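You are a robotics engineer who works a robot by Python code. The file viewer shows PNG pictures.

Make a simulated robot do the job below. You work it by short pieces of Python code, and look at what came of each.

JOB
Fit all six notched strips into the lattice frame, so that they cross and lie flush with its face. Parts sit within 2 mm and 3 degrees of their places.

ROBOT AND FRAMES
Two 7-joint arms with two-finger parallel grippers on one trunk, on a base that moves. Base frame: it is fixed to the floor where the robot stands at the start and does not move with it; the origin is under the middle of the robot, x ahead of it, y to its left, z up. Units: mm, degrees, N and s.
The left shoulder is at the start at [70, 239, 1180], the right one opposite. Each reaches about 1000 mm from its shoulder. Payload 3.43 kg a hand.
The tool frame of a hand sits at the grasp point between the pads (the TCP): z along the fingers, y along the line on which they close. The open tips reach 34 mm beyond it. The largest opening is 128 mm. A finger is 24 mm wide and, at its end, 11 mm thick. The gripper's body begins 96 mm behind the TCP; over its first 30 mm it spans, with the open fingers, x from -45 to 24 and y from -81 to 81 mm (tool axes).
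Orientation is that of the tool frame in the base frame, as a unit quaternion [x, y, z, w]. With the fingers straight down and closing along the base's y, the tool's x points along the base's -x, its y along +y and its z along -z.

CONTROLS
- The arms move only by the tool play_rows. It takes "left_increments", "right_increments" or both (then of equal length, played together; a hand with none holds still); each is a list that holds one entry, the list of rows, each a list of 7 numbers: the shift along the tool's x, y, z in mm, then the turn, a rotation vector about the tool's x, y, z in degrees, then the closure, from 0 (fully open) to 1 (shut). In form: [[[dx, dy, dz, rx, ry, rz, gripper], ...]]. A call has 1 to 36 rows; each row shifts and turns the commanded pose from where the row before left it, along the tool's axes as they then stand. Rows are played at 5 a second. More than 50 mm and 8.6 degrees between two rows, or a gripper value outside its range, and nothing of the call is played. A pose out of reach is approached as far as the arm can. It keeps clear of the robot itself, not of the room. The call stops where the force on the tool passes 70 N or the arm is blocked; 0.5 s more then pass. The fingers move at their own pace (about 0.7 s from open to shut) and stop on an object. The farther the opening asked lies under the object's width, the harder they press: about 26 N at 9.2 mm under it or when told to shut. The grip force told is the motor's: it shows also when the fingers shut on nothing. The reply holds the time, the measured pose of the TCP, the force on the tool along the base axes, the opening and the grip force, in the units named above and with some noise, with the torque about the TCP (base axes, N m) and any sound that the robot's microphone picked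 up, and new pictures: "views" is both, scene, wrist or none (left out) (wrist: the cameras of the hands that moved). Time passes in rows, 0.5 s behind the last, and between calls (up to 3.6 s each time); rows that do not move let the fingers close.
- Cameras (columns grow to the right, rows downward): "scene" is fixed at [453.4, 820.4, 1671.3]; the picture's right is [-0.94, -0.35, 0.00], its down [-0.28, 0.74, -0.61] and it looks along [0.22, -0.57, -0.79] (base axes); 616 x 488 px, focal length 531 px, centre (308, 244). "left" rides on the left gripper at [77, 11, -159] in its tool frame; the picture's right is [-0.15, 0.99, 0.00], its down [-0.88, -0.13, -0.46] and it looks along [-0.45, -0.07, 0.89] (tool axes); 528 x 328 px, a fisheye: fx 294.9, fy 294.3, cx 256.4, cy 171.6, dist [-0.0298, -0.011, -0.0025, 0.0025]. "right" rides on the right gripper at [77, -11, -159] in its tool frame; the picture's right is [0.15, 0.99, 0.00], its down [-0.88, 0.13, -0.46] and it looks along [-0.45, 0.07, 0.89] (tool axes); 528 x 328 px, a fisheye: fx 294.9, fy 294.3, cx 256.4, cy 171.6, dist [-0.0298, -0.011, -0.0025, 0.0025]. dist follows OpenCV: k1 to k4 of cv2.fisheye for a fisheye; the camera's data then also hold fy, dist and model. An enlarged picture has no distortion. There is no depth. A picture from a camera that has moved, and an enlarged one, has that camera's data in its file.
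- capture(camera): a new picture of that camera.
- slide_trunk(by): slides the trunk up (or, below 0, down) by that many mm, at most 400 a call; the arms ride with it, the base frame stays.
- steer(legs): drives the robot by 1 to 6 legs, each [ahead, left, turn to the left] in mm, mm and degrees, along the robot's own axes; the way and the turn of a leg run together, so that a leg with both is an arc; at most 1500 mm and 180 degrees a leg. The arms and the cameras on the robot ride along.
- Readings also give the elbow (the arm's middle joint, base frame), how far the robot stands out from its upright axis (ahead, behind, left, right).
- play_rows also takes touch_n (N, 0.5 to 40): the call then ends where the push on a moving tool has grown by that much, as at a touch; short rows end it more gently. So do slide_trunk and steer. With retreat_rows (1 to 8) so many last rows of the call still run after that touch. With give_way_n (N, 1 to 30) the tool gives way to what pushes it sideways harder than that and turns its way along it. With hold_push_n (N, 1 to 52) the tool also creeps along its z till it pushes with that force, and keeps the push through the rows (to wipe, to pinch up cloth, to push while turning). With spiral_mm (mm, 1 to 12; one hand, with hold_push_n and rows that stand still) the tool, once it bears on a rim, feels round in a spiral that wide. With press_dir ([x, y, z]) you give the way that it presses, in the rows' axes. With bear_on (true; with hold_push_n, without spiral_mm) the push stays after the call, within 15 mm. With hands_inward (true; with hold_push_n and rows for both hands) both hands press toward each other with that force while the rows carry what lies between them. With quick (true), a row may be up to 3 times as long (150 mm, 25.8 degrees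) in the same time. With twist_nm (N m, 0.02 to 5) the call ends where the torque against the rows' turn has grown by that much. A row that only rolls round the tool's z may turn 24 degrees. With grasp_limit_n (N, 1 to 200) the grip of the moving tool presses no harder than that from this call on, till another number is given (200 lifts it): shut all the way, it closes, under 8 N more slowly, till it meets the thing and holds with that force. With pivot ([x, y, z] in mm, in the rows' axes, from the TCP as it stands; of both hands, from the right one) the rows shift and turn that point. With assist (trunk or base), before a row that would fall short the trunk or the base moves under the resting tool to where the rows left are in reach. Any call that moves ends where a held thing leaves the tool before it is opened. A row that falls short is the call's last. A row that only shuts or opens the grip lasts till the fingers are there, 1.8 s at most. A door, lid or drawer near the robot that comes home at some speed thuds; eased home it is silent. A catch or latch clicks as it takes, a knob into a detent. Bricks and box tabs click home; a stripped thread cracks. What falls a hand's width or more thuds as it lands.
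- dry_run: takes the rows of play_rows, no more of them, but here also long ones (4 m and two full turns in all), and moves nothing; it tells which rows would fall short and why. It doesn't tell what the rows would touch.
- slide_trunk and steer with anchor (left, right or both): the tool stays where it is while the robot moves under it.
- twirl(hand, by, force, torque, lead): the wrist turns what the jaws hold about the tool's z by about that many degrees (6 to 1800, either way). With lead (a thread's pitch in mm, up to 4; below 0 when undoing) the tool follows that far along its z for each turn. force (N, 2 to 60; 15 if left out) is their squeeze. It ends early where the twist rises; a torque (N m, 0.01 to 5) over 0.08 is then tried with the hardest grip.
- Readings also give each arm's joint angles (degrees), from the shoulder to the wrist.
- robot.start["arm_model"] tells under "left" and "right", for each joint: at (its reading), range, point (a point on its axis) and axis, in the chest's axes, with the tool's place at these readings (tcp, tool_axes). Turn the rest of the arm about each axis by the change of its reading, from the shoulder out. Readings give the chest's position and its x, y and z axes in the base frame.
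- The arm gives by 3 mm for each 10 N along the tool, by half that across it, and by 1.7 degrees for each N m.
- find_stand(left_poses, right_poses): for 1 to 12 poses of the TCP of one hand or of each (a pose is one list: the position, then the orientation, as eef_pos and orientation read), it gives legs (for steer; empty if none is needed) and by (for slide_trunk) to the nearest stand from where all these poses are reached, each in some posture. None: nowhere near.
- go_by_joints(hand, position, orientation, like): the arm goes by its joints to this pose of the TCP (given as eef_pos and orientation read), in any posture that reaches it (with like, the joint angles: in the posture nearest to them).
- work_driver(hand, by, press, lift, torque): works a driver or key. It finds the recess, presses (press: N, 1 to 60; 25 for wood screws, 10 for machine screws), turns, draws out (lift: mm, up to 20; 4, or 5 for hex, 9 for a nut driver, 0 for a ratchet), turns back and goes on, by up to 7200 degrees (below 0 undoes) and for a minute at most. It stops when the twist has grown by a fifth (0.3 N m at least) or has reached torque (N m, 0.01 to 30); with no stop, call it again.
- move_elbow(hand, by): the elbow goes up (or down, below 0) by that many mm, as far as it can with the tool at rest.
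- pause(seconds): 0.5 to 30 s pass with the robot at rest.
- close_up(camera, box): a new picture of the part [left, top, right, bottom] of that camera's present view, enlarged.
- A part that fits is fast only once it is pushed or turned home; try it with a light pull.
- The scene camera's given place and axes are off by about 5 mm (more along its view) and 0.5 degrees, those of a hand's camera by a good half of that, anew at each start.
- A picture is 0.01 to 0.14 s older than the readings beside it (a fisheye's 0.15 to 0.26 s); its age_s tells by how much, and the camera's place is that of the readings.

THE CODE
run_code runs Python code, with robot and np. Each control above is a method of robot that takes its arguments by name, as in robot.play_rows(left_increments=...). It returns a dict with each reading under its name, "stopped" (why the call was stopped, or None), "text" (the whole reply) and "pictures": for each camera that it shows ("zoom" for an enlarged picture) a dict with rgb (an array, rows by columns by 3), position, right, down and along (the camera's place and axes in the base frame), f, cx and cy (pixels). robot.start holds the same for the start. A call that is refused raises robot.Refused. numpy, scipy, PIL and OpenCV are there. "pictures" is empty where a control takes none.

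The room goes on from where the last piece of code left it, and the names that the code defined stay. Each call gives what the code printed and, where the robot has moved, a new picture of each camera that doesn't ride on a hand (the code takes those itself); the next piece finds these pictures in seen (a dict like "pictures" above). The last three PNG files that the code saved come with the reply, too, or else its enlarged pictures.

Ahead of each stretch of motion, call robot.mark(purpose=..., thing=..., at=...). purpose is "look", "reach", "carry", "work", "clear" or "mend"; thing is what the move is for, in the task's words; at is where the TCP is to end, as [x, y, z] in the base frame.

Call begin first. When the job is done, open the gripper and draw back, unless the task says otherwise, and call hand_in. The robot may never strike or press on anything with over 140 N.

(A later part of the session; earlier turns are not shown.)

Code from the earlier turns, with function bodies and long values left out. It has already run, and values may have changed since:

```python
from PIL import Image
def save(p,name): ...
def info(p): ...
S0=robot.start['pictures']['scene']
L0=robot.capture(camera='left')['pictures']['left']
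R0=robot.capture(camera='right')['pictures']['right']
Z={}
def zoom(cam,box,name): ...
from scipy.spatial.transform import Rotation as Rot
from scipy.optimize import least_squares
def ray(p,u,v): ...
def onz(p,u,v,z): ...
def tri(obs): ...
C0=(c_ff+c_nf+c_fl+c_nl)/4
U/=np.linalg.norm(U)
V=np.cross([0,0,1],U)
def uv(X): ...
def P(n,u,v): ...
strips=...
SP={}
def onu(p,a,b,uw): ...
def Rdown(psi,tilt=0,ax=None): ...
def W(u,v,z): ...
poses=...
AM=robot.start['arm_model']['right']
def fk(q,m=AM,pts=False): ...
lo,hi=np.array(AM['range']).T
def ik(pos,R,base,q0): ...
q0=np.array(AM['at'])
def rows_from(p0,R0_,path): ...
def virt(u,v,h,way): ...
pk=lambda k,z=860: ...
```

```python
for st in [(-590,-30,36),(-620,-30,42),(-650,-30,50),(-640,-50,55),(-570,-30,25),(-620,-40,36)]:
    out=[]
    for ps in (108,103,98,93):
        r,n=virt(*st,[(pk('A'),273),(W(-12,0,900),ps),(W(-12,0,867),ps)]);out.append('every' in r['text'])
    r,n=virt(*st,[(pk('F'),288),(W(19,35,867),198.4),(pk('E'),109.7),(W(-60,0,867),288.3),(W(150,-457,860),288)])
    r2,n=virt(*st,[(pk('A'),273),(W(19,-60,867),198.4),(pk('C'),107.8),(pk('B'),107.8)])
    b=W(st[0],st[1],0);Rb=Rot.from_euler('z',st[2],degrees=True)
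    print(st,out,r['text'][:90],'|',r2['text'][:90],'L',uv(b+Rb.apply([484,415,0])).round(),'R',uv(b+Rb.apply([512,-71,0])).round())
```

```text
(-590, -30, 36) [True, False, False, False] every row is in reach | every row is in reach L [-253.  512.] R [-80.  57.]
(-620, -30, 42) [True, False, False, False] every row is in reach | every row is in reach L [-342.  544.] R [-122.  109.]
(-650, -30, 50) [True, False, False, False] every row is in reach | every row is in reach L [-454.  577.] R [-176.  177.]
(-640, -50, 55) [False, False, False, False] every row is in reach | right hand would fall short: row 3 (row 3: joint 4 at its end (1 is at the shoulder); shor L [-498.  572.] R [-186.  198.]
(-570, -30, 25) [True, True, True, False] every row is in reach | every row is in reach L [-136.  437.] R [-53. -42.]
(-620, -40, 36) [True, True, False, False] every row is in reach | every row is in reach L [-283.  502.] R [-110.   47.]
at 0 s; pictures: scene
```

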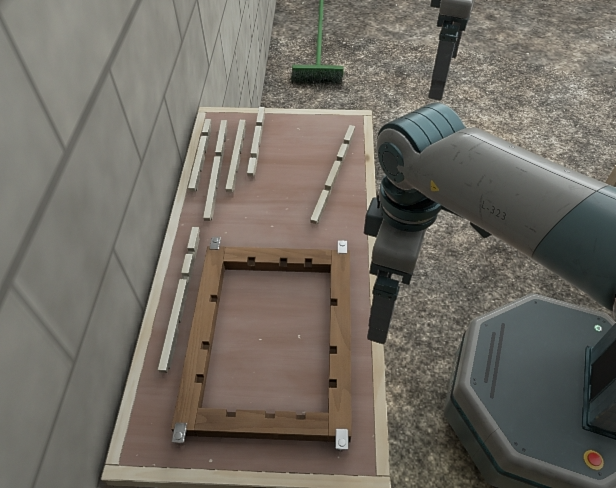

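```python
b=W(-578,-35,0);th=np.radians(25.1);d=b[:2]-np.array([5.2,0.6])
c,s=np.cos(th/2-np.radians(0.1)),np.sin(th/2-np.radians(0.1));leg=np.array([c*d[0]+s*d[1],-s*d[0]+c*d[1]])/(np.sin(th/2)/(th/2))
print(b,leg)
robot.mark(purpose='reach',thing='notched strips',at=[float(x) for x in W(-61,-47,1114)])
ST=robot.steer(legs=[[float(leg[0]),float(leg[1]),25.1]])
print(ST['text'])
c=robot.capture(camera='right');print(c.keys());R1=c['pictures']['right'];save(R1,'R1.png')
L1=robot.capture(camera='left')['pictures']['left'];save(L1,'L1.png')
```

```text
[136.32 204.72   0.  ] [173.43 172.43]
time_s: 2.3
left_eef_pos: [389.7, 800.5, 1085.1]
left_orientation: [-0.224, 0.975, -0.003, -0.001]
left_ft_force: [-0.6, 0.6, -0.9]
left_wrist_torque: [-0.04, -0.01, -0.02]
left_width: 128.1
left_grip_force: 0.1
left_joint angles: [-24.9, 124.0, 26.3, 114.9, 117.2, -75.2, 36.4]
left_elbow: [56.6, 828.4, 1394.7]
right_eef_pos: [626.9, 374.5, 1114.1]
right_orientation: [-0.222, 0.975, -0.003, -0.001]
right_ft_force: [0.0, 0.6, -1.0]
right_wrist_torque: [-0.02, -0.01, 0.01]
right_width: 127.8
right_grip_force: 0.0
right_joint angles: [118.6, 25.8, -99.8, 108.7, -64.7, 85.2, -100.4]
right_elbow: [682.5, 38.2, 1367.5]
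trunk travel left (down, up): [-660.0, 280.0]
robot x, y, heading: [126.4, 207.8, 25.4]
stands out: [565.0, 299.0, 678.0, 463.0]
chest position: [134.9, 215.8, 1179.2]
chest axes: [[0.9004, 0.4351, -0.0043], [-0.4351, 0.9004, -0.0023], [0.0029, 0.0039, 1.0]]
dict_keys(['stopped', 'text', 'taken', 'pictures'])
at 2 s; pictures: scene, R1.png, L1.png
```

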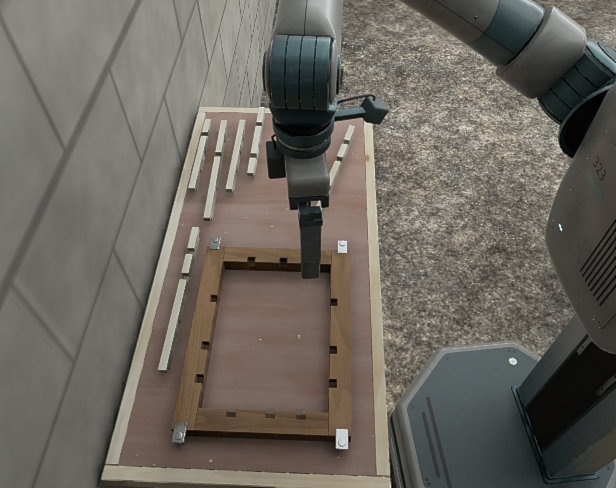

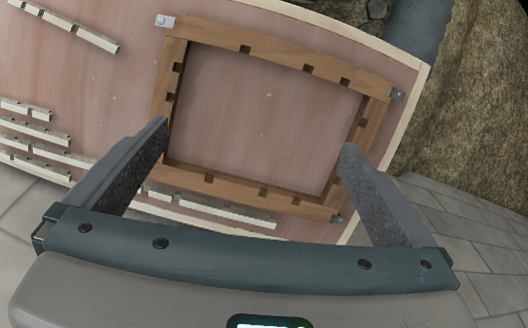

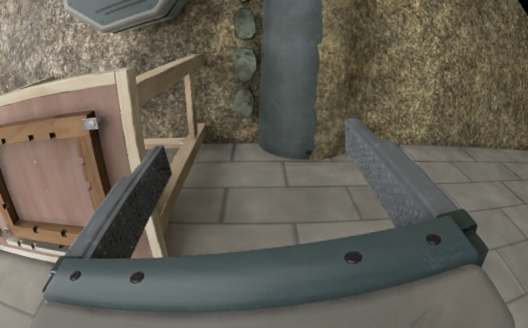

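```python
POSE={}
def setpose(names,r,hand='right'):
    for n in names: POSE[n]=(np.array(r[hand+'_eef_pos']),Rot.from_quat(r[hand+'_orientation']))
zoom('right',[145,10,265,110],'b1');zoom('right',[290,50,410,160],'b2');zoom('right',[150,140,350,235],'b3')
np.set_printoptions(precision=4)
for n in ('b1','b2','b3'): print(info(Z[n]))
print(info(R1)); print(ST['right_orientation'],ST['right_eef_pos'])
np.set_printoptions(precision=2)
```

```text
b1 1081.1 492.4 737.0 (528, 528, 3)
b2 1028.4 -118.0 540.1 (528, 528, 3)
b3 731.4 282.2 220.9 (528, 528, 3)
{'position': array([ 562.6,  332.7, 1273. ]), 'right': array([-0.5624,  0.8268, -0.0034]), 'down': array([0.7373, 0.5034, 0.4505]), 'along': array([ 0.3742,  0.2509, -0.8927]), 'f': 1081.1, 'cx': 492.4, 'cy': 737.0, 'age_s': 0.192}
{'position': array([ 562.6,  332.7, 1273. ]), 'right': array([-0.5624,  0.8268, -0.0034]), 'down': array([0.7373, 0.5034, 0.4505]), 'along': array([ 0.3742,  0.2509, -0.8927]), 'f': 1028.4, 'cx': -118.0, 'cy': 540.1, 'age_s': 0.192}
{'position': array([ 562.6,  332.7, 1273. ]), 'right': array([-0.5624,  0.8268, -0.0034]), 'down': array([0.7373, 0.5034, 0.4505]), 'along': array([ 0.3742,  0.2509, -0.8927]), 'f': 731.4, 'cx': 282.2, 'cy': 220.9, 'age_s': 0.192}
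{'position': array([ 562.6,  332.7, 1273. ]), 'right': array([-0.5624,  0.8268, -0.0034]), 'down': array([0.7373, 0.5034, 0.4505]), 'along': array([ 0.3742,  0.2509, -0.8927]), 'f': 294.9, 'cx': 256.4, 'cy': 171.6, 'fy': 294.3, 'dist': array([-0.0298, -0.011 , -0.0025,  0.0025]), 'model': 'fisheye', 'age_s': 0.192}
[-0.222, 0.975, -0.003, -0.001] [626.9, 374.5, 1114.1]
at 2 s; pictures: b1.png, b2.png, b3.png
```

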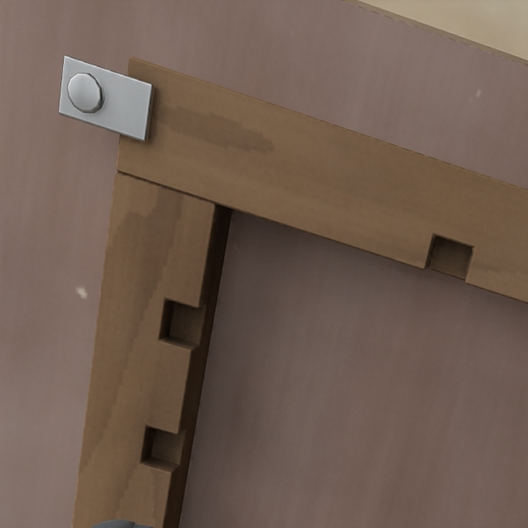

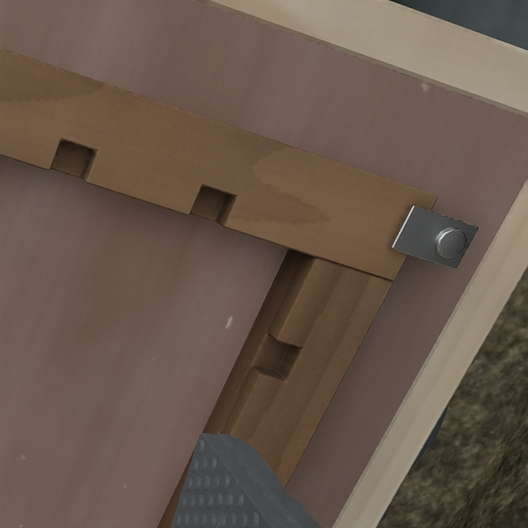

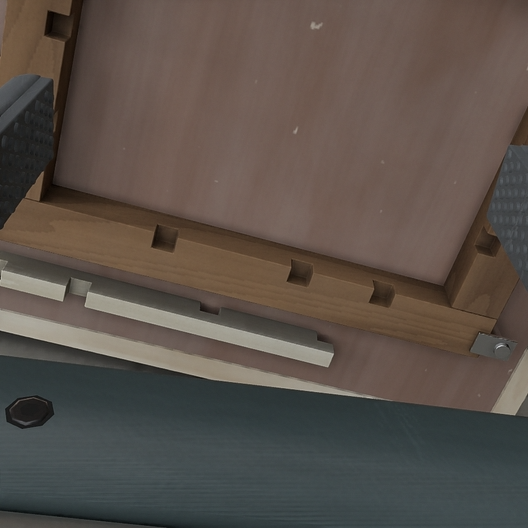

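```python
zoom('right',[190,185,290,240],'b4');zoom('left',[0,100,130,260],'b5');zoom('scene',[250,80,400,290],'g3')
```

```text
b4 1505.3 352.0 47.7 (528, 528, 3)
b5 603.7 805.7 234.9 (528, 528, 3)
g3 1234.5 268.5 381.1 (488, 616, 3)
at 2 s; pictures: b4.png, b5.png, g3.png
```

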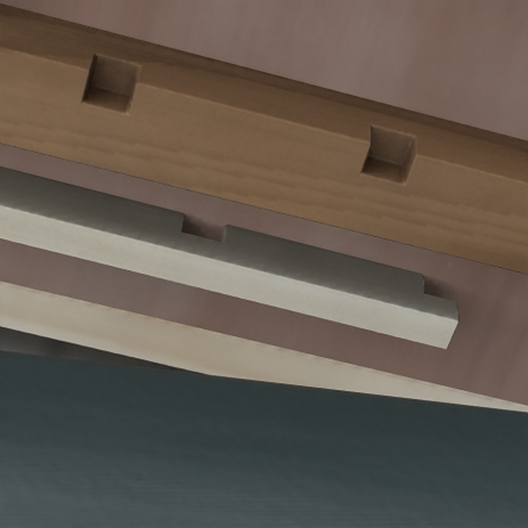

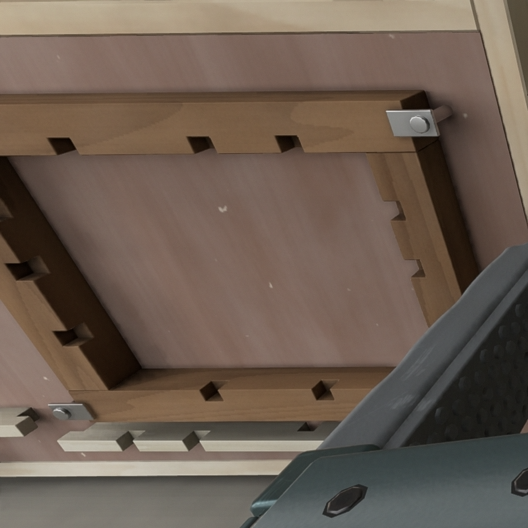

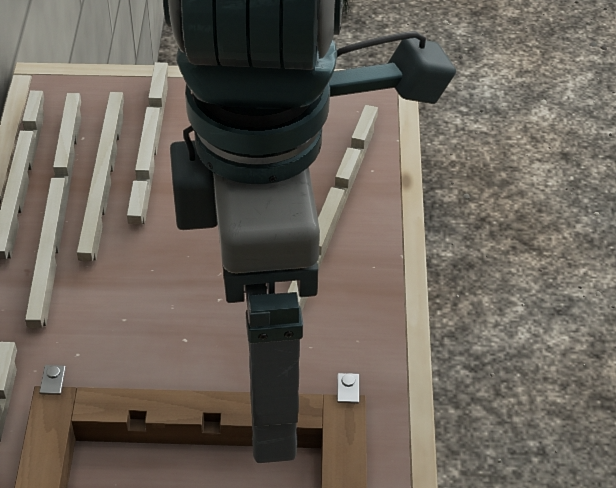

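```python
CAM={n:('scene','s') for n in 'a1 a2 a3 a4 a5 a6 f1 f2 f3 f4 f5 f6 z1 z2 z3 z4 w5 w1 g3'.split()}
CAM.update({'l1':('left','l0'),'w3':('left','l0'),'r1':('right','r0'),'r2':('right','r0'),'b1':('right','r1'),'b2':('right','r1'),'b3':('right','r1'),'b4':('right','r1'),'b5':('left','l1')})
PAR={};SIG={}
def addp(k,v,s=None):
    PAR[k]=np.array(v,float)
    if s is not None: SIG[k]=(np.array(v,float),np.array(s,float))
addp('scene',[0]*6,[4,4,7,.4,.4,.4]);addp('right',[0]*6,[2.3,2.3,4,.25,.25,.25]);addp('left',[0]*6,[2.3,2.3,4,.25,.25,.25])
VS=[.4,.4,.4,.06,.06,.06]
for v in ('l0','l1','r0','r1'): addp('v_'+v,[0]*6,VS)
addp('frame',[C0[0],C0[1],847,18.35]);addp('fd',[103.3,144,12.7,15.6]);addp('us',[-59.8,-11.9,49.8]);addp('vs',[-60,34.8,94.6]);addp('zt',[815]);addp('sd',[13.5,24,155.5,115.5,15.6])
for k in SP: addp('s'+k,[SP[k][0][0],SP[k][0][1],np.degrees(np.arctan2(SP[k][1][1],SP[k][1][0]))])
def campose(n,P_=None):
    P_=P_ or PAR;p=Z[n];c,v=CAM[n];R=np.array([p['right'],p['down'],p['along']]).T;d=P_[c].copy()
    if 'v_'+v in P_: d=d+P_['v_'+v]
    return p['position']+R@d[:3],R@Rot.from_rotvec(np.radians(d[3:])).as_matrix()
def fix(n):
    o,R=campose(n);p=dict(Z[n]);p.update(position=o,right=R[:,0],down=R[:,1],along=R[:,2]);return p
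def proj(n,X,P_=None):
    o,R=campose(n,P_);Y=(np.atleast_2d(X)-o)@R;p=Z[n];return Y[:,:2]/Y[:,2:]*p['f']+[p['cx'],p['cy']]
def FW(u,v,dz=0,P_=None):
    x,y,z,a=(P_ or PAR)['frame'];c,s=np.cos(np.radians(a)),np.sin(np.radians(a));return np.array([x+c*u-s*v,y+s*u+c*v,z+dz])
SGN={'A':-1,'C':-1,'E':-1,'B':-1,'D':1,'F':1}
TOPN={'A':[0,1,2],'C':[1,2],'E':[1],'B':[0,2],'D':[0],'F':[]}
def notch(k,P_=None):
    P_=P_ or PAR;return SGN[k]*(P_['vs'] if k in 'ACE' else P_['us'])
def point(i,P_=None):
    P_=P_ or PAR;a,b,pl,pw=P_['fd']
    if i[0]=='pu': _,sd,j,sg,bk=i;return FW(P_['us'][j]+sg*pw/2,sd*(b+bk*pl),0,P_)
    if i[0]=='pv': _,sd,j,sg,bk=i;return FW(sd*(a+bk*pl),P_['vs'][j]+sg*pw/2,0,P_)
    if i[0]=='c': return FW(i[1]*a,i[2]*b,0,P_)
    if i[0]=='t': return np.r_[P_['t'+i[1]],P_['zt']]
    if i[0]=='s':
        _,k,j,sg,sd=i;w,h,Ll,Ls,nw=P_['sd'];s=sg*(Ll if k in 'ACE' else Ls) if j<0 else notch(k,P_)[j]+sg*nw/2
        x,y,an=P_['s'+k];c,sn=np.cos(np.radians(an)),np.sin(np.radians(an));t=sd*w/2
        return np.array([x+c*s-sn*t,y+sn*s+c*t,P_['zt'][0]+h])
FID=[(t,sd,j,sg,bk) for t in('pu','pv') for sd in(-1,1) for j in range(3) for sg in(-1,1) for bk in(0,1)]+[('c',a,b) for a in(-1,1) for b in(-1,1)]
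SID=lambda k:[('s',k,j,sg,sd) for j in [-1]+TOPN[k] for sg in(-1,1) for sd in(-1,1)]
OBS=[]
def addobs(n,pts,ids):
    pr=proj(n,np.array([point(i) for i in ids]));pts=np.array(pts,float)
    D=pts[:,None]-pr[None];cand=D.reshape(-1,2);cand=cand[np.linalg.norm(cand,axis=1)<0.035*Z[n]['f']]
    off=min(cand,key=lambda o:np.linalg.norm(D-o,axis=2).min(1).sum()+0.05*np.linalg.norm(o))
    j=np.linalg.norm(D-off,axis=2).argmin(1)
    for q,jj in zip(pts,j): OBS.append((n,ids[jj],q))
for n,pts in [('f1',[(315,160),(363,162),(311,191),(361,193),(507,166),(554,168),(92,388),(83,431),(132,389),(170,187)]),('f2',[(237,170),(284,172),(434,411),(434,455),(395,207)]),('f3',[(221,69),(212,118),(186,264),(176,317)]),('f4',[(432,96),(432,146),(431,294),(431,347)]),('f5',[(363,221),(423,223),(367,176),(426,178),(197,169)]),('f6',[(41,230),(101,233),(224,237),(284,239),(421,198)]),
 ('b1',[(432,234),(474,247),(425,268),(466,282),(164,298),(158,339),(199,307),(192,349),(145,426),(140,463),(178,434),(215,204)]),
 ('b2',[(61,139),(98,149),(50,169),(86,181),(201,184),(237,195),(189,214),(224,225),(317,257),(302,347),(285,379),(270,335),(253,367)]),
 ('b3',[(44,35),(48,11),(150,248),(173,252),(287,281),(309,286),(369,302),(390,308),(451,307),(41,201)]),
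 ('b4',[(81,101),(129,113),(92,66),(139,77),(359,171),(405,183),(371,137),(417,149)]),
 ('b5',[(47,137),(70,137),(187,136),(209,136),(275,135),(298,135),(206,401),(223,401),(317,400),(334,400),(108,390)]),
 ('l1',[(317,175),(299,183),(243,209),(226,217),(135,260),(119,267)]),('r2',[(346,147),(283,156),(187,169),(172,171),(268,158),(331,149)])]: addobs(n,pts,FID)
for k,l in strips.items():
    for n in set(x[0] for x in l): addobs(n,[q for x in l if x[0]==n for q in (x[1:3],x[3:5])],SID(k))
addobs('r1',[(57,260),(134,265),(156,268),(220,273),(242,276),(354,286),(374,288)],SID('A'))
addobs('b4',[(447,349),(458,320)],SID('C'));addobs('b3',[(63,301),(85,306),(329,366)],SID('C'))
for nm,l in {'1':[('f4',204,41),('l1',227,285),('r2',200,204),('b3',316,26),('b5',223,209)],'2':[('f3',570,58),('l1',268,342),('b3',295,130),('b5',271,286)],'3':[('f6',273,194),('b2',229,322),('l1',372,204)],'4':[('f5',513,134),('b3',382,162)],'5':[('f3',405,288),('b3',353,239),('b5',332,345)],'6':[('f1',282,352),('b3',217,181)]}.items():
    addp('t'+nm,onz(Z[l[0][0]],*l[0][1:],815)[:2])
    for n,u,v in l: OBS.append((n,('t',nm),np.array([u,v],float)))
def ba(keys=None,obs=None,show=True,extra=None):
    keys=keys or list(PAR);obs=obs or OBS;sz=[len(PAR[k]) for k in keys];names=sorted(set(o[0] for o in obs));by={n:[o for o in obs if o[0]==n] for n in names}
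    def un(x):
        P_=dict(PAR);i=0
        for k,s in zip(keys,sz): P_[k]=x[i:i+s];i+=s
        return P_
    wt={n:1/np.hypot(1,0.15*Z[n]['f']/np.linalg.norm(point(by[n][0][1])-Z[n]['position'])) for n in names}
    def f(x):
        P_=un(x);r=[wt[n]*(proj(n,np.array([point(o[1],P_) for o in by[n]]),P_)-np.array([o[2] for o in by[n]])).ravel() for n in names]
        return np.concatenate(r+[(P_[k]-SIG[k][0])/SIG[k][1] for k in keys if k in SIG]+([extra(P_)] if extra else []))
    s=least_squares(f,np.concatenate([PAR[k] for k in keys]),loss='soft_l1',f_scale=2,x_scale='jac');PAR.update(un(s.x))
    sd=un(np.sqrt(np.diag(np.linalg.pinv(s.jac.T@s.jac))))
    if show:
        for k in keys:
            if k[0]!='t': print(k,PAR[k],'+-',sd[k])
        for n in names:
            e=np.linalg.norm(proj(n,np.array([point(o[1]) for o in by[n]]))-np.array([o[2] for o in by[n]]),axis=1);print(n,'%.1f/%.1f'%(e.mean(),e.max()),end='; ')
ba()
```

```text
scene [-1.95  2.01 -6.94  0.1  -0.09  0.63] +- [2.26 2.18 2.67 0.06 0.1  0.11]
right [-0.48  0.71 -3.37 -0.27 -0.02  0.16] +- [1.8  1.81 2.73 0.13 0.13 0.18]
left [ 1.68 -2.72  1.17  0.04  0.02  0.23] +- [1.65 1.8  2.68 0.13 0.13 0.12]
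v_l0 [-0.01 -0.   -0.01 -0.   -0.   -0.  ] +- [0.39 0.39 0.39 0.06 0.06 0.06]
v_l1 [ 0.06 -0.07  0.02  0.    0.    0.01] +- [0.39 0.39 0.39 0.06 0.06 0.06]
v_r0 [ 0.06 -0.15  1.06  0.05 -0.12  0.56] +- [0.39 0.39 0.75 0.06 0.08 0.18]
v_r1 [-0.08  0.17 -1.22 -0.06  0.12 -0.25] +- [0.39 0.39 0.82 0.06 0.08 0.17]
frame [678.95 422.47 844.63  17.83] +- [2.34 1.83 3.05 0.13]
fd [104.77 145.4   12.7   15.62] +- [0.34 0.45 0.11 0.11]
us [-60.49 -11.89  50.51] +- [0.23 0.17 0.21]
vs [-60.36  35.39  95.94] +- [0.22 0.15 0.3 ]
zt [814.86] +- [3.13]
sd [ 13.6   23.62 156.98 116.73  15.87] +- [0.11 0.65 0.48 0.41 0.18]
sA [702.51  -3.55  92.49] +- [2.62 2.12 0.14]
sB [909.76 -41.03 106.84] +- [3.15 2.52 0.16]
sC [870.26 403.63 107.31] +- [2.82 2.16 0.14]
sD [1013.6    45.84  107.94] +- [3.37 2.62 0.16]
sE [959.04  73.95 109.27] +- [3.2  2.48 0.15]
sF [934.36  20.25 107.23] +- [3.17 2.5  0.17]
a1 0.6/1.3; a2 0.3/0.7; a3 0.8/1.3; a4 0.7/1.4; a5 0.7/1.4; a6 0.8/1.1; b1 1.0/2.3; b2 2.1/7.8; b3 12.3/97.4; b4 2.0/3.5; b5 3.8/47.9; f1 1.3/2.4; f2 1.0/1.9; f3 1.1/3.8; f4 0.8/1.9; f5 1.6/2.5; f6 0.9/1.9; l1 0.7/1.1; r1 1.8/4.1; r2 3.2/8.1;
at 2 s; pictures: none, as the robot has not moved
```

```python
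for o in OBS:
    e=proj(o[0],point(o[1]))[0]-o[2]
    if np.linalg.norm(e)>3: print(o,e)
from PIL import ImageDraw
def overlay(n,ids=None,name='ov.png',segs=None,sc=2):
    im=Image.fromarray(Z[n]['rgb']);im=im.resize((im.width*sc,im.height*sc),Image.LANCZOS);d=ImageDraw.Draw(im)
    for i in ids or []:
        x,y=(proj(n,point(i))[0]+.5)*sc-.5;d.ellipse([x-1.5,y-1.5,x+1.5,y+1.5],fill='red')
    for a,b in segs or []:
        q=(proj(n,np.array([a,b]))+.5)*sc-.5;d.line([tuple(q[0]),tuple(q[1])],fill=(255,0,0),width=1)
    im.save(name)
overlay('b3',FID+SID('C'),'ov.png');overlay('r2',FID,'ov2.png')
```

```text
('b2', ('pu', 1, 0, -1, 0), array([270., 335.])) [5.58 2.85]
('b2', ('pu', 1, 0, 1, 0), array([253., 367.])) [6.4 4.5]
('b4', ('pv', 1, 0, 1, 0), array([139.,  77.])) [-1.46  2.85]
('b4', ('pv', 1, 1, -1, 0), array([371., 137.])) [1.24 3.28]
('r2', ('pv', -1, 0, 1, 0), array([187., 169.])) [-0.1   3.02]
('r2', ('pv', -1, 0, -1, 0), array([172., 171.])) [-0.46  3.36]
('r1', ('s', 'A', 0, -1, -1), array([354., 286.])) [-0.35 -3.44]
('r1', ('s', 'A', 0, 1, -1), array([374., 288.])) [ 1.62 -3.77]
('r2', ('t', '1'), array([200., 204.])) [ 2.66 -7.66]
('b3', ('t', '4'), array([382., 162.])) [72.46 19.7 ]
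('f3', ('t', '5'), array([405., 288.])) [-2.12 -3.1 ]
('b3', ('t', '5'), array([353., 239.])) [ 26.   -27.52]
('b5', ('t', '5'), array([332., 345.])) [ 43.97 -19.05]
('b3', ('t', '6'), array([217., 181.])) [-92.   -31.87]
at 2 s; pictures: ov.png, ov2.png
```

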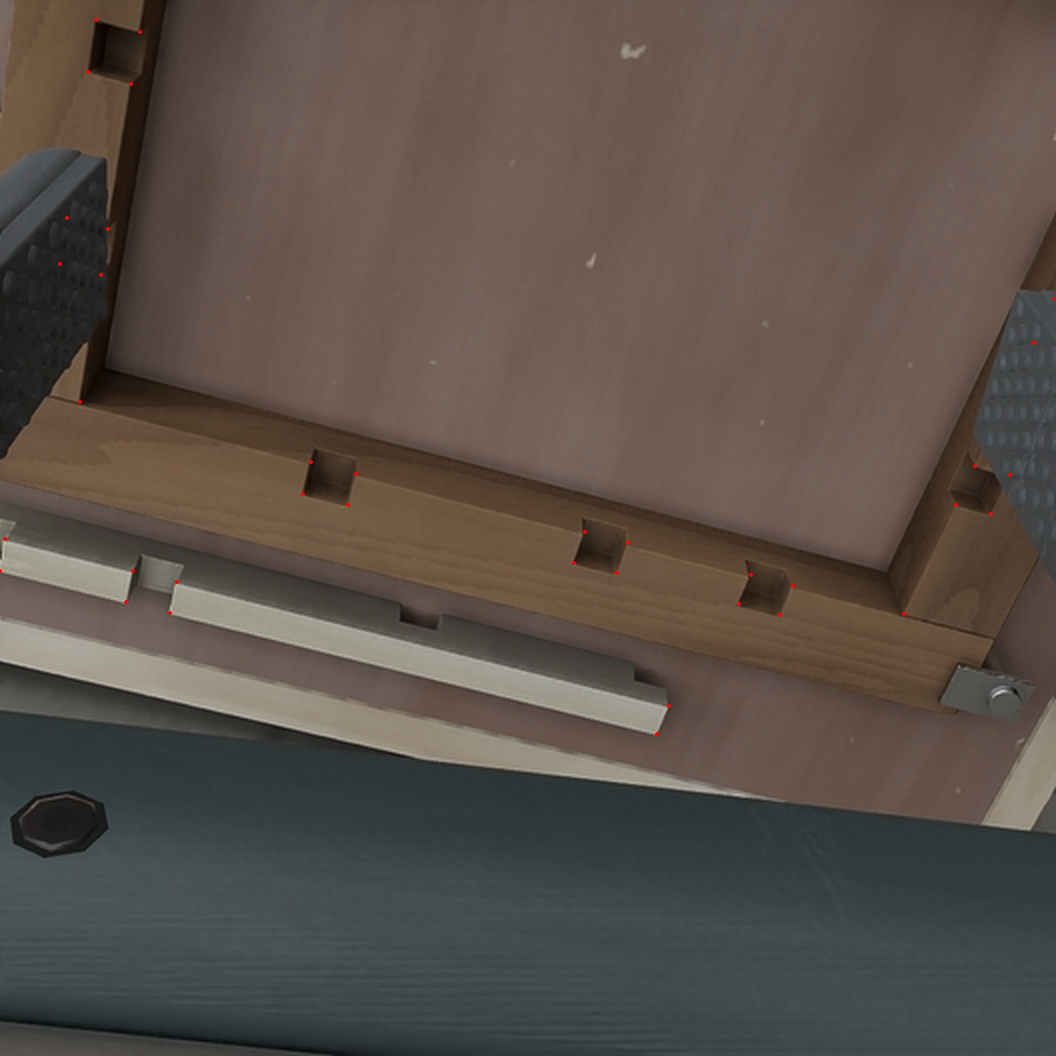

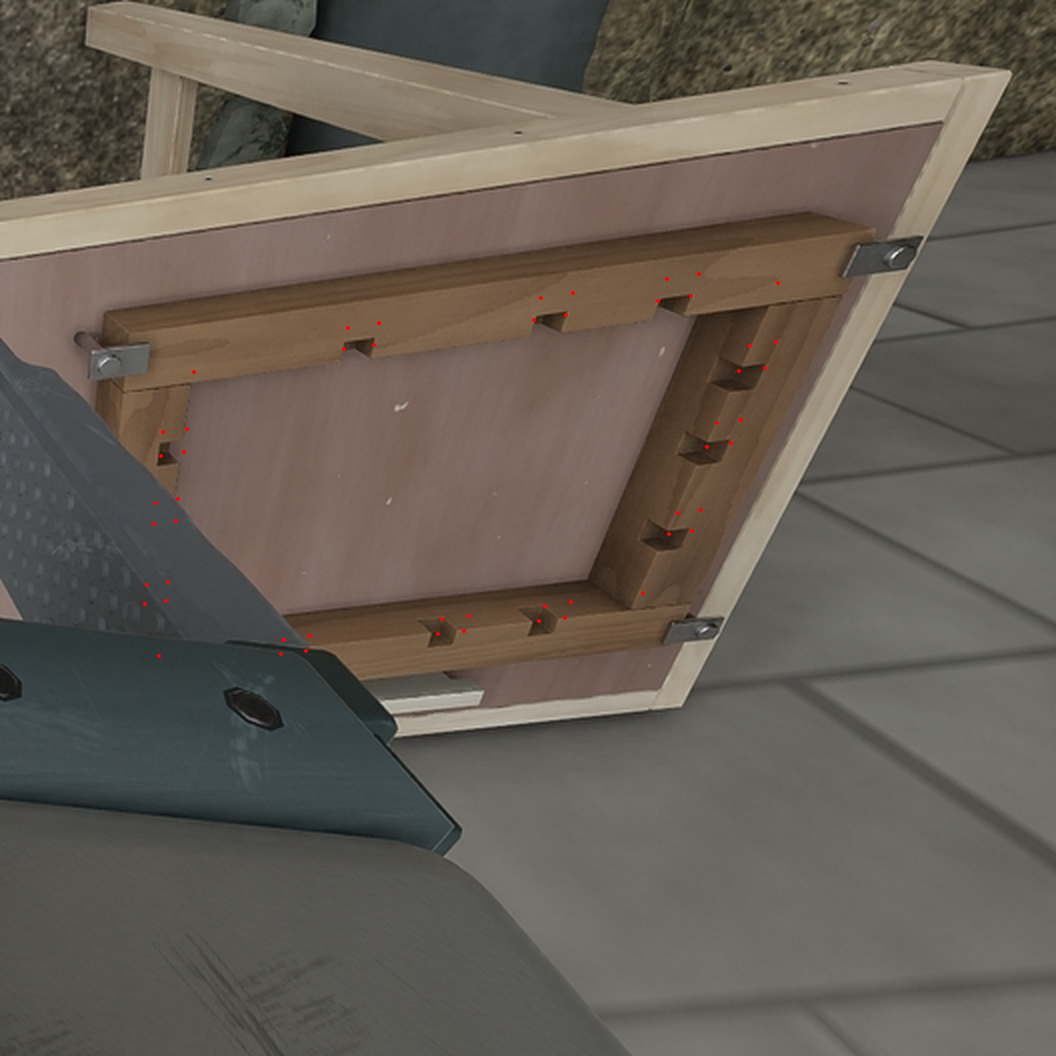

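```python
O2=[]
for n,i,q in OBS:
    if i[0]=='t' and i[1] in '456': continue
    if n=='b2' and tuple(q) in [(270,335),(253,367)]: continue
    if n=='b4' and i[0]=='pv' and i[4]==0: continue
    if n=='r2' and i[0]=='pv': i=i[:4]+(1,)
    O2.append((n,i,q))
OBS[:]=O2
for k in ('t4','t5','t6'): PAR.pop(k)
print([(n,i) for n,i,q in OBS if n in('l1','r1')])
ba()
overlay('r2',FID,'ov2.png');overlay('r1',SID('A'),'ov.png')
```

```text
[('l1', ('pv', -1, 2, 1, 1)), ('l1', ('pv', -1, 2, -1, 1)), ('l1', ('pv', -1, 1, 1, 1)), ('l1', ('pv', -1, 1, -1, 1)), ('l1', ('pv', -1, 0, 1, 1)), ('l1', ('pv', -1, 0, -1, 1)), ('r1', ('s', 'A', -1, -1, -1)), ('r1', ('s', 'A', 2, -1, -1)), ('r1', ('s', 'A', 2, 1, -1)), ('r1', ('s', 'A', 1, -1, -1)), ('r1', ('s', 'A', 1, 1, -1)), ('r1', ('s', 'A', 0, -1, -1)), ('r1', ('s', 'A', 0, 1, -1)), ('l1', ('t', '1')), ('l1', ('t', '2')), ('l1', ('t', '3'))]
scene [-2.12  0.99 -4.84  0.06 -0.11  0.55] +- [2.23 2.12 2.56 0.06 0.1  0.11]
right [-1.08 -0.12 -3.29 -0.38  0.12 -0.25] +- [1.78 1.75 2.65 0.13 0.11 0.12]
left [ 0.54 -1.86  0.88  0.05  0.09  0.23] +- [1.58 1.7  2.64 0.13 0.13 0.12]
v_l0 [ 0.14  0.03  0.05 -0.    0.03 -0.  ] +- [0.4  0.39 0.4  0.06 0.06 0.06]
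v_l1 [-0.12 -0.08 -0.04  0.01 -0.02  0.02] +- [0.4  0.39 0.39 0.06 0.06 0.06]
v_r0 [-0.06 -0.21  0.24  0.04 -0.04 -0.03] +- [0.39 0.4  0.41 0.06 0.06 0.05]
v_r1 [ 0.03  0.21 -0.28 -0.07  0.05  0.02] +- [0.38 0.4  0.41 0.06 0.06 0.05]
frame [679.12 422.53 845.54  17.93] +- [2.31 1.78 3.   0.13]
fd [104.58 145.04  12.53  15.55] +- [0.34 0.43 0.11 0.11]
us [-60.33 -11.93  50.28] +- [0.23 0.17 0.21]
vs [-60.34  35.19  95.48] +- [0.21 0.15 0.29]
zt [815.79] +- [3.07]
sd [ 13.52  23.73 156.41 116.22  15.81] +- [0.11 0.6  0.46 0.39 0.18]
sA [702.93  -1.96  92.59] +- [2.57 2.05 0.14]
sB [909.53 -38.84 106.91] +- [3.08 2.45 0.16]
sC [869.67 404.06 107.4 ] +- [2.78 2.09 0.14]
sD [1012.83   47.98  108.01] +- [3.29 2.54 0.16]
sE [958.49  75.79 109.34] +- [3.13 2.41 0.15]
sF [933.95  22.29 107.29] +- [3.1  2.43 0.16]
a1 0.6/1.3; a2 0.2/0.6; a3 0.8/1.4; a4 0.8/1.1; a5 0.7/1.5; a6 0.6/1.1; b1 1.0/2.0; b2 1.0/2.0; b3 0.8/1.6; b4 1.0/2.3; b5 0.5/0.9; f1 1.0/2.5; f2 0.8/1.9; f3 0.4/0.4; f4 0.6/1.5; f5 1.5/2.4; f6 0.9/2.2; l1 0.7/1.0; r1 0.9/1.7; r2 0.5/1.2;
at 2 s; pictures: ov2.png, ov.png
```

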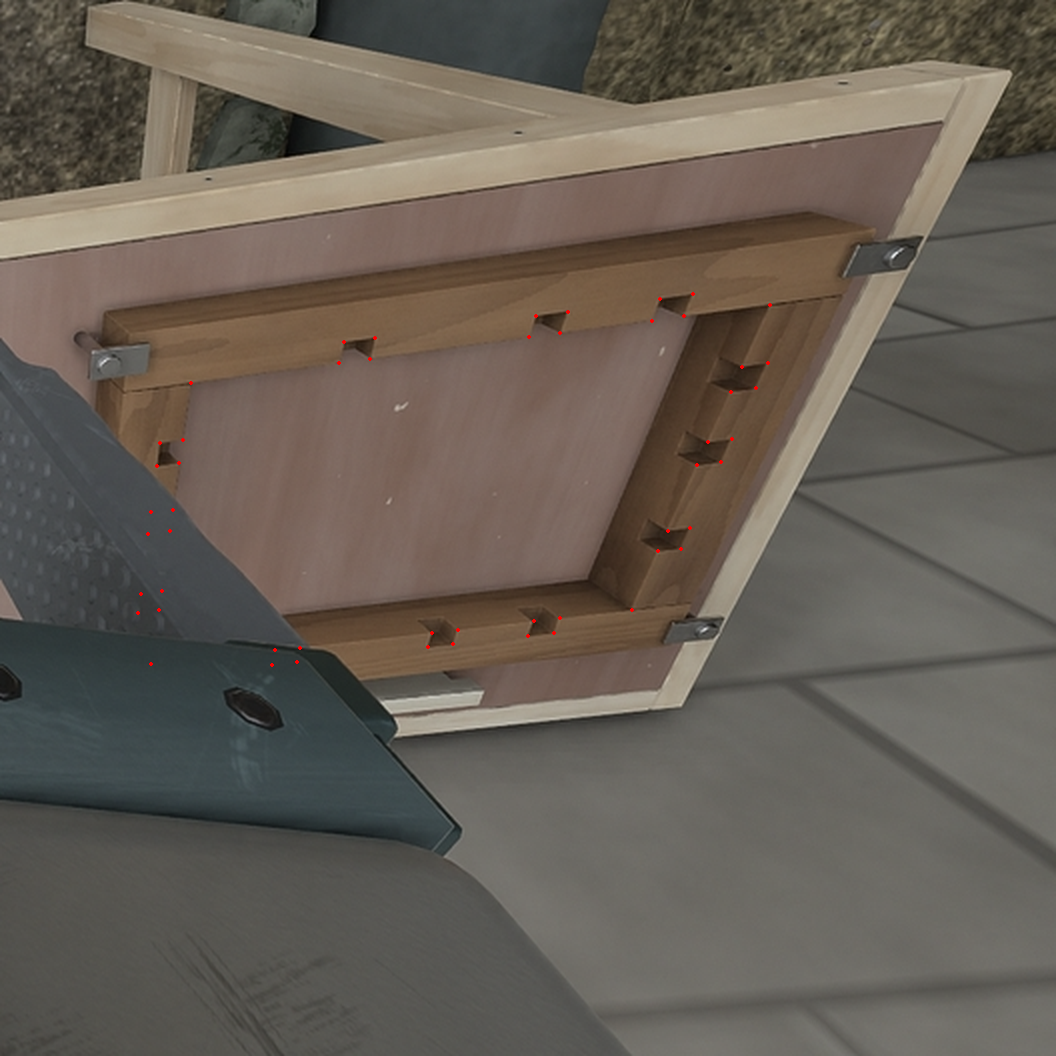

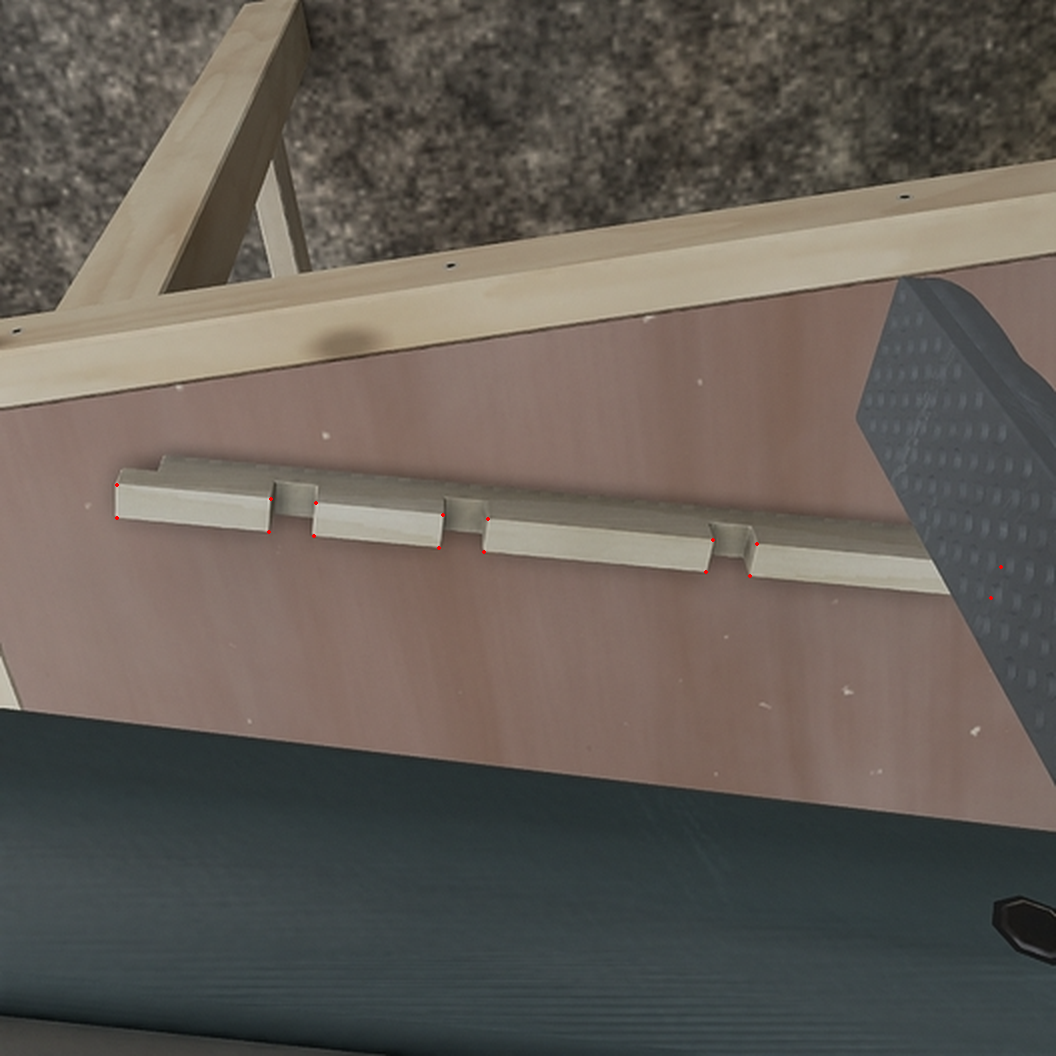

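```python
zoom('right',[125,100,205,180],'t1');zoom('right',[310,125,390,205],'t2')
CAM['t1']=CAM['t2']=('right','r1')
p1=np.array(ST['right_eef_pos']);Rr1=Rot.from_quat(ST['right_orientation'])
Rc=np.array([R1['right'],R1['down'],R1['along']]).T
print(Rr1.inv().apply(R1['position']-p1));np.set_printoptions(precision=4);print(Rr1.inv().as_matrix()@Rc)
Rr0=Rot.from_quat(robot.start['right_orientation']);print(Rr0.inv().apply(R0['position']-robot.start['right_eef_pos']));print(Rr0.inv().as_matrix()@np.array([R0['right'],R0['down'],R0['along']]).T);np.set_printoptions(precision=2)
for n,y in (('t1',-63.9),('t2',63.9)):
    print(n,proj(n,p1+Rr1.apply([[12,y,34],[-12,y,34]])))
```

```text
t1 1664.9 821.3 462.3 (528, 528, 3)
t2 1694.0 -311.9 305.7 (528, 528, 3)
[  76.58  -10.7  -158.59]
[[ 0.149  -0.8811 -0.4489]
 [ 0.9888  0.1321  0.069 ]
 [-0.0015 -0.4541  0.8909]]
[  75.9     -10.8198 -159.8787]
[[ 0.1464 -0.8805 -0.4508]
 [ 0.9892  0.1295  0.0683]
 [-0.0018 -0.4559  0.8901]]
t1 [[306.06 133.64]
 [303.59 316.81]]
t2 [[209.16 126.42]
 [154.91 297.21]]
at 2 s; pictures: t1.png, t2.png
```

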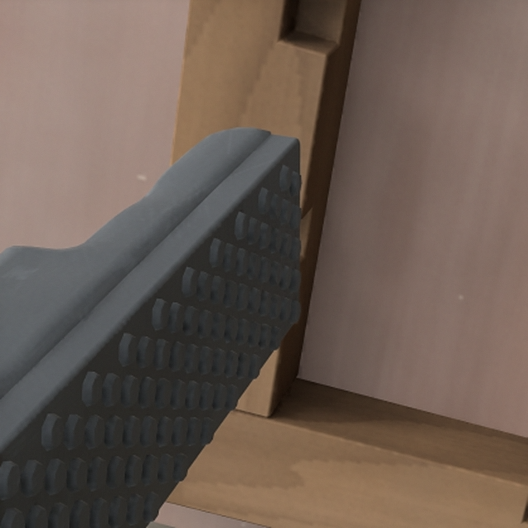

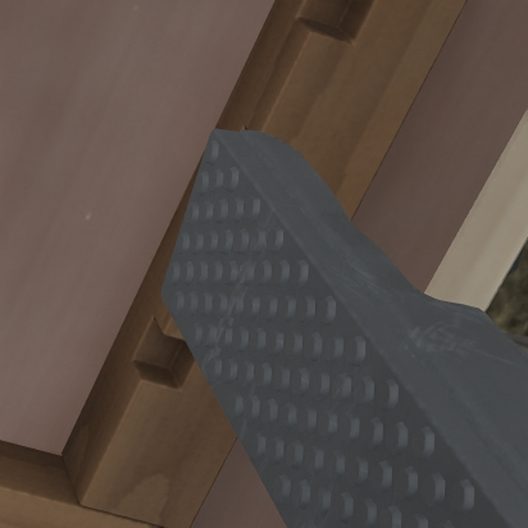

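```python
def sm(s,a=0,b=1):
    t=np.clip((s-a)/(b-a),0,1);return t*t*(3-2*t)
def lin(s,a=0,b=1): return float(np.clip((s-a)/(b-a),0,1))
def bez(pts,s):
    P_=[np.array(p,float) for p in pts]
    while len(P_)>1: P_=[a+(b-a)*s for a,b in zip(P_,P_[1:])]
    return P_[0]
def sample(fn,v=42,w=8.2,ramp=2.5):
    ss=np.linspace(0,1,401);Q=[fn(s) for s in ss]
    c=np.r_[0,np.cumsum([max(np.linalg.norm(b[0]-a[0])/v,np.degrees((a[1].inv()*b[1]).magnitude())/w,1e-6) for a,b in zip(Q,Q[1:])])]
    for n in range(1,200):
        sp=np.array([min(1,(i+.7)/ramp,(n-i-.5)/ramp) for i in range(n)])
        if sp.sum()>=c[-1]: break
    return [fn(np.interp(x,c,ss)) for x in np.cumsum(sp)/sp.sum()*c[-1]]
LOG=[]
def meas(r): return np.array(r['right_eef_pos']),Rot.from_quat(r['right_orientation'])
def psi_of(R):
    x=R.apply([-1,0,0]);return np.degrees(np.arctan2(x[1],x[0]))%360
def report(r):
    p,R=meas(r);print('t',r['time_s'],'stop',r['stopped'],'p',p,'psi %.2f'%psi_of(R),'| err',p-CMD[0],np.degrees((R*CMD[1].inv()).as_rotvec()),'| F',r['right_ft_force'],'T',r['right_wrist_torque'],'w',r['right_width'],r['right_grip_force'],'q',r['right_joint angles'],'elb',r['right_elbow'],'ch',r['chest position'],[ (k,v) for k,v in r.items() if k not in ST and k!='pictures'])
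def play(path,**kw):
    global CMD,LAST
    for i in range(0,len(path),36):
        ch=path[i:i+36];r=robot.play_rows(right_increments=[rows_from(CMD[0],CMD[1],ch)],**kw);LAST=r;CMD=ch[-1];LOG.append((CMD,r));report(r)
        if r['stopped']: print(r['text']);break
    return r
def dry(path):
    if len(path)>36: path=path[::-1][::2][::-1]
    t=robot.dry_run(right_increments=[rows_from(CMD[0],CMD[1],path)])['text'];print(len(path),t);return 'every' in t
def blend(R0_,Rn0):
    e=(R0_*Rn0.inv()).as_rotvec();return lambda s:Rot.from_rotvec(e*(1-s))
CMD=(p1,Rr1,0.0)
x,y,an=PAR['sA'];tg=np.array([x,y,900.]);ps0=psi_of(Rr1)+360;ps1=an+180;bl=blend(Rr1,Rdown(ps0))
path=sample(lambda s:(bez([p1,(p1+tg)/2+[0,-60,60],tg+[0,0,90],tg],s),bl(s)*Rdown(ps0+(ps1-ps0)*lin(s,0,.92)),0.72*sm(s,.1,.8)))
if dry(path):
    robot.mark(purpose='reach',thing='first long notched strip',at=[float(x),float(y),856.])
    r=play(path,views='wrist');save(r['pictures']['right'],'R.png')
```

```text
17 every row is in reach
t 6.6 stop None p [702.6  -3.1 899.1] psi 272.59 | err [-0.33 -1.14 -0.9 ] [0.16 0.17 0.  ] | F [0.0, -0.5, 0.0] T [-0.01, -0.01, 0.01] w 36.4 0.1 q [111.5, 80.7, -121.7, 127.2, -93.6, 79.4, -21.1] elb [566.9, -313.8, 1200.5] ch [133.1, 212.6, 1180.0] [("right joints allow a turn about the tool's z of", [190.0, -150.0])]
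at 7 s; pictures: scene, R.png
```

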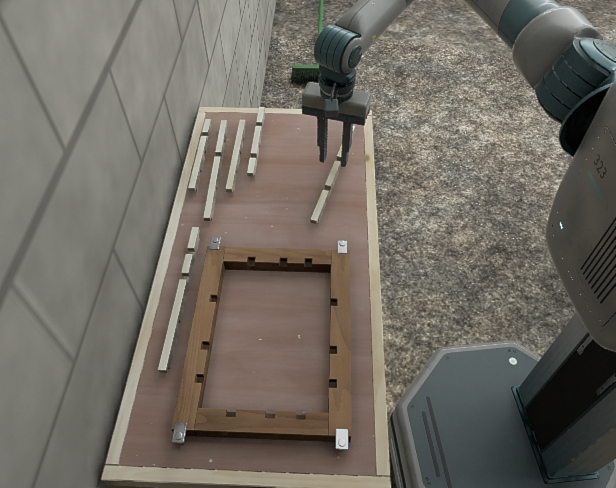

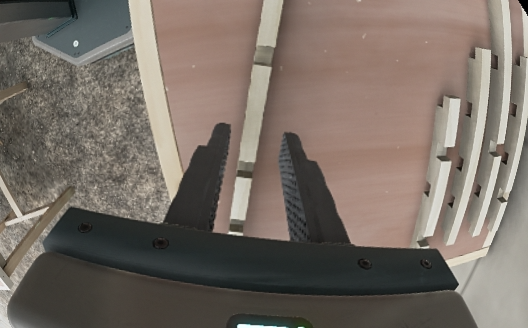

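```python
def zv(cam,box,name,view='s'):
    p=robot.close_up(camera=cam,box=[int(round(x)) for x in box])['pictures']['zoom'];Z[name]=p;CAM[name]=(cam,view);save(p,name+'.png')
    if cam!='scene' and 'v_'+view not in PAR: addp('v_'+view,[0]*6,VS)
    return p
zv('right',[215,10,315,110],'c1','r2');zv('right',[195,115,320,240],'c2','r2');zv('scene',[280,60,400,175],'c3')
print(info(r['pictures']['right']),info(Z['c1']))
p,R=meas(r);pc=r['pictures']['right'];print(R.inv().apply(pc['position']-p));np.set_printoptions(precision=4);print(R.inv().as_matrix()@np.array([pc['right'],pc['down'],pc['along']]).T);np.set_printoptions(precision=2)
for n in('c1','c2'): print(n,[(i[2:],proj(n,point(i))[0].round()) for i in SID('A') if (np.abs(proj(n,point(i))[0]-264)<264).all()])
```

```text
{'position': array([ 688.7,   72.6, 1058.4]), 'right': array([ 0.98,  0.19, -0.  ]), 'down': array([ 0.17, -0.87,  0.45]), 'along': array([ 0.09, -0.44, -0.89]), 'f': 294.9, 'cx': 256.4, 'cy': 171.6, 'fy': 294.3, 'dist': array([-0.03, -0.01, -0.  ,  0.  ]), 'model': 'fisheye', 'age_s': 0.197} {'position': array([ 688.7,   72.6, 1058.4]), 'right': array([ 0.98,  0.19, -0.  ]), 'down': array([ 0.17, -0.87,  0.45]), 'along': array([ 0.09, -0.44, -0.89]), 'f': 1261.8, 'cx': 220.8, 'cy': 796.1, 'age_s': 0.197}
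[  76.71  -10.9  -159.05]
[[ 0.1495 -0.8803 -0.4501]
 [ 0.9888  0.1325  0.0692]
 [-0.0013 -0.4553  0.8903]]
c1 [((0, -1, -1), array([312., 327.])), ((0, -1, 1), array([232., 313.])), ((0, 1, -1), array([331., 224.])), ((0, 1, 1), array([248., 209.]))]
c2 [((1, -1, -1), array([261., 267.])), ((1, -1, 1), array([197., 258.])), ((1, 1, -1), array([273., 200.])), ((1, 1, 1), array([208., 190.])), ((2, -1, -1), array([221., 491.])), ((2, -1, 1), array([163., 484.])), ((2, 1, -1), array([231., 437.])), ((2, 1, 1), array([172., 429.]))]
at 7 s; pictures: c1.png, c2.png, c3.png
```

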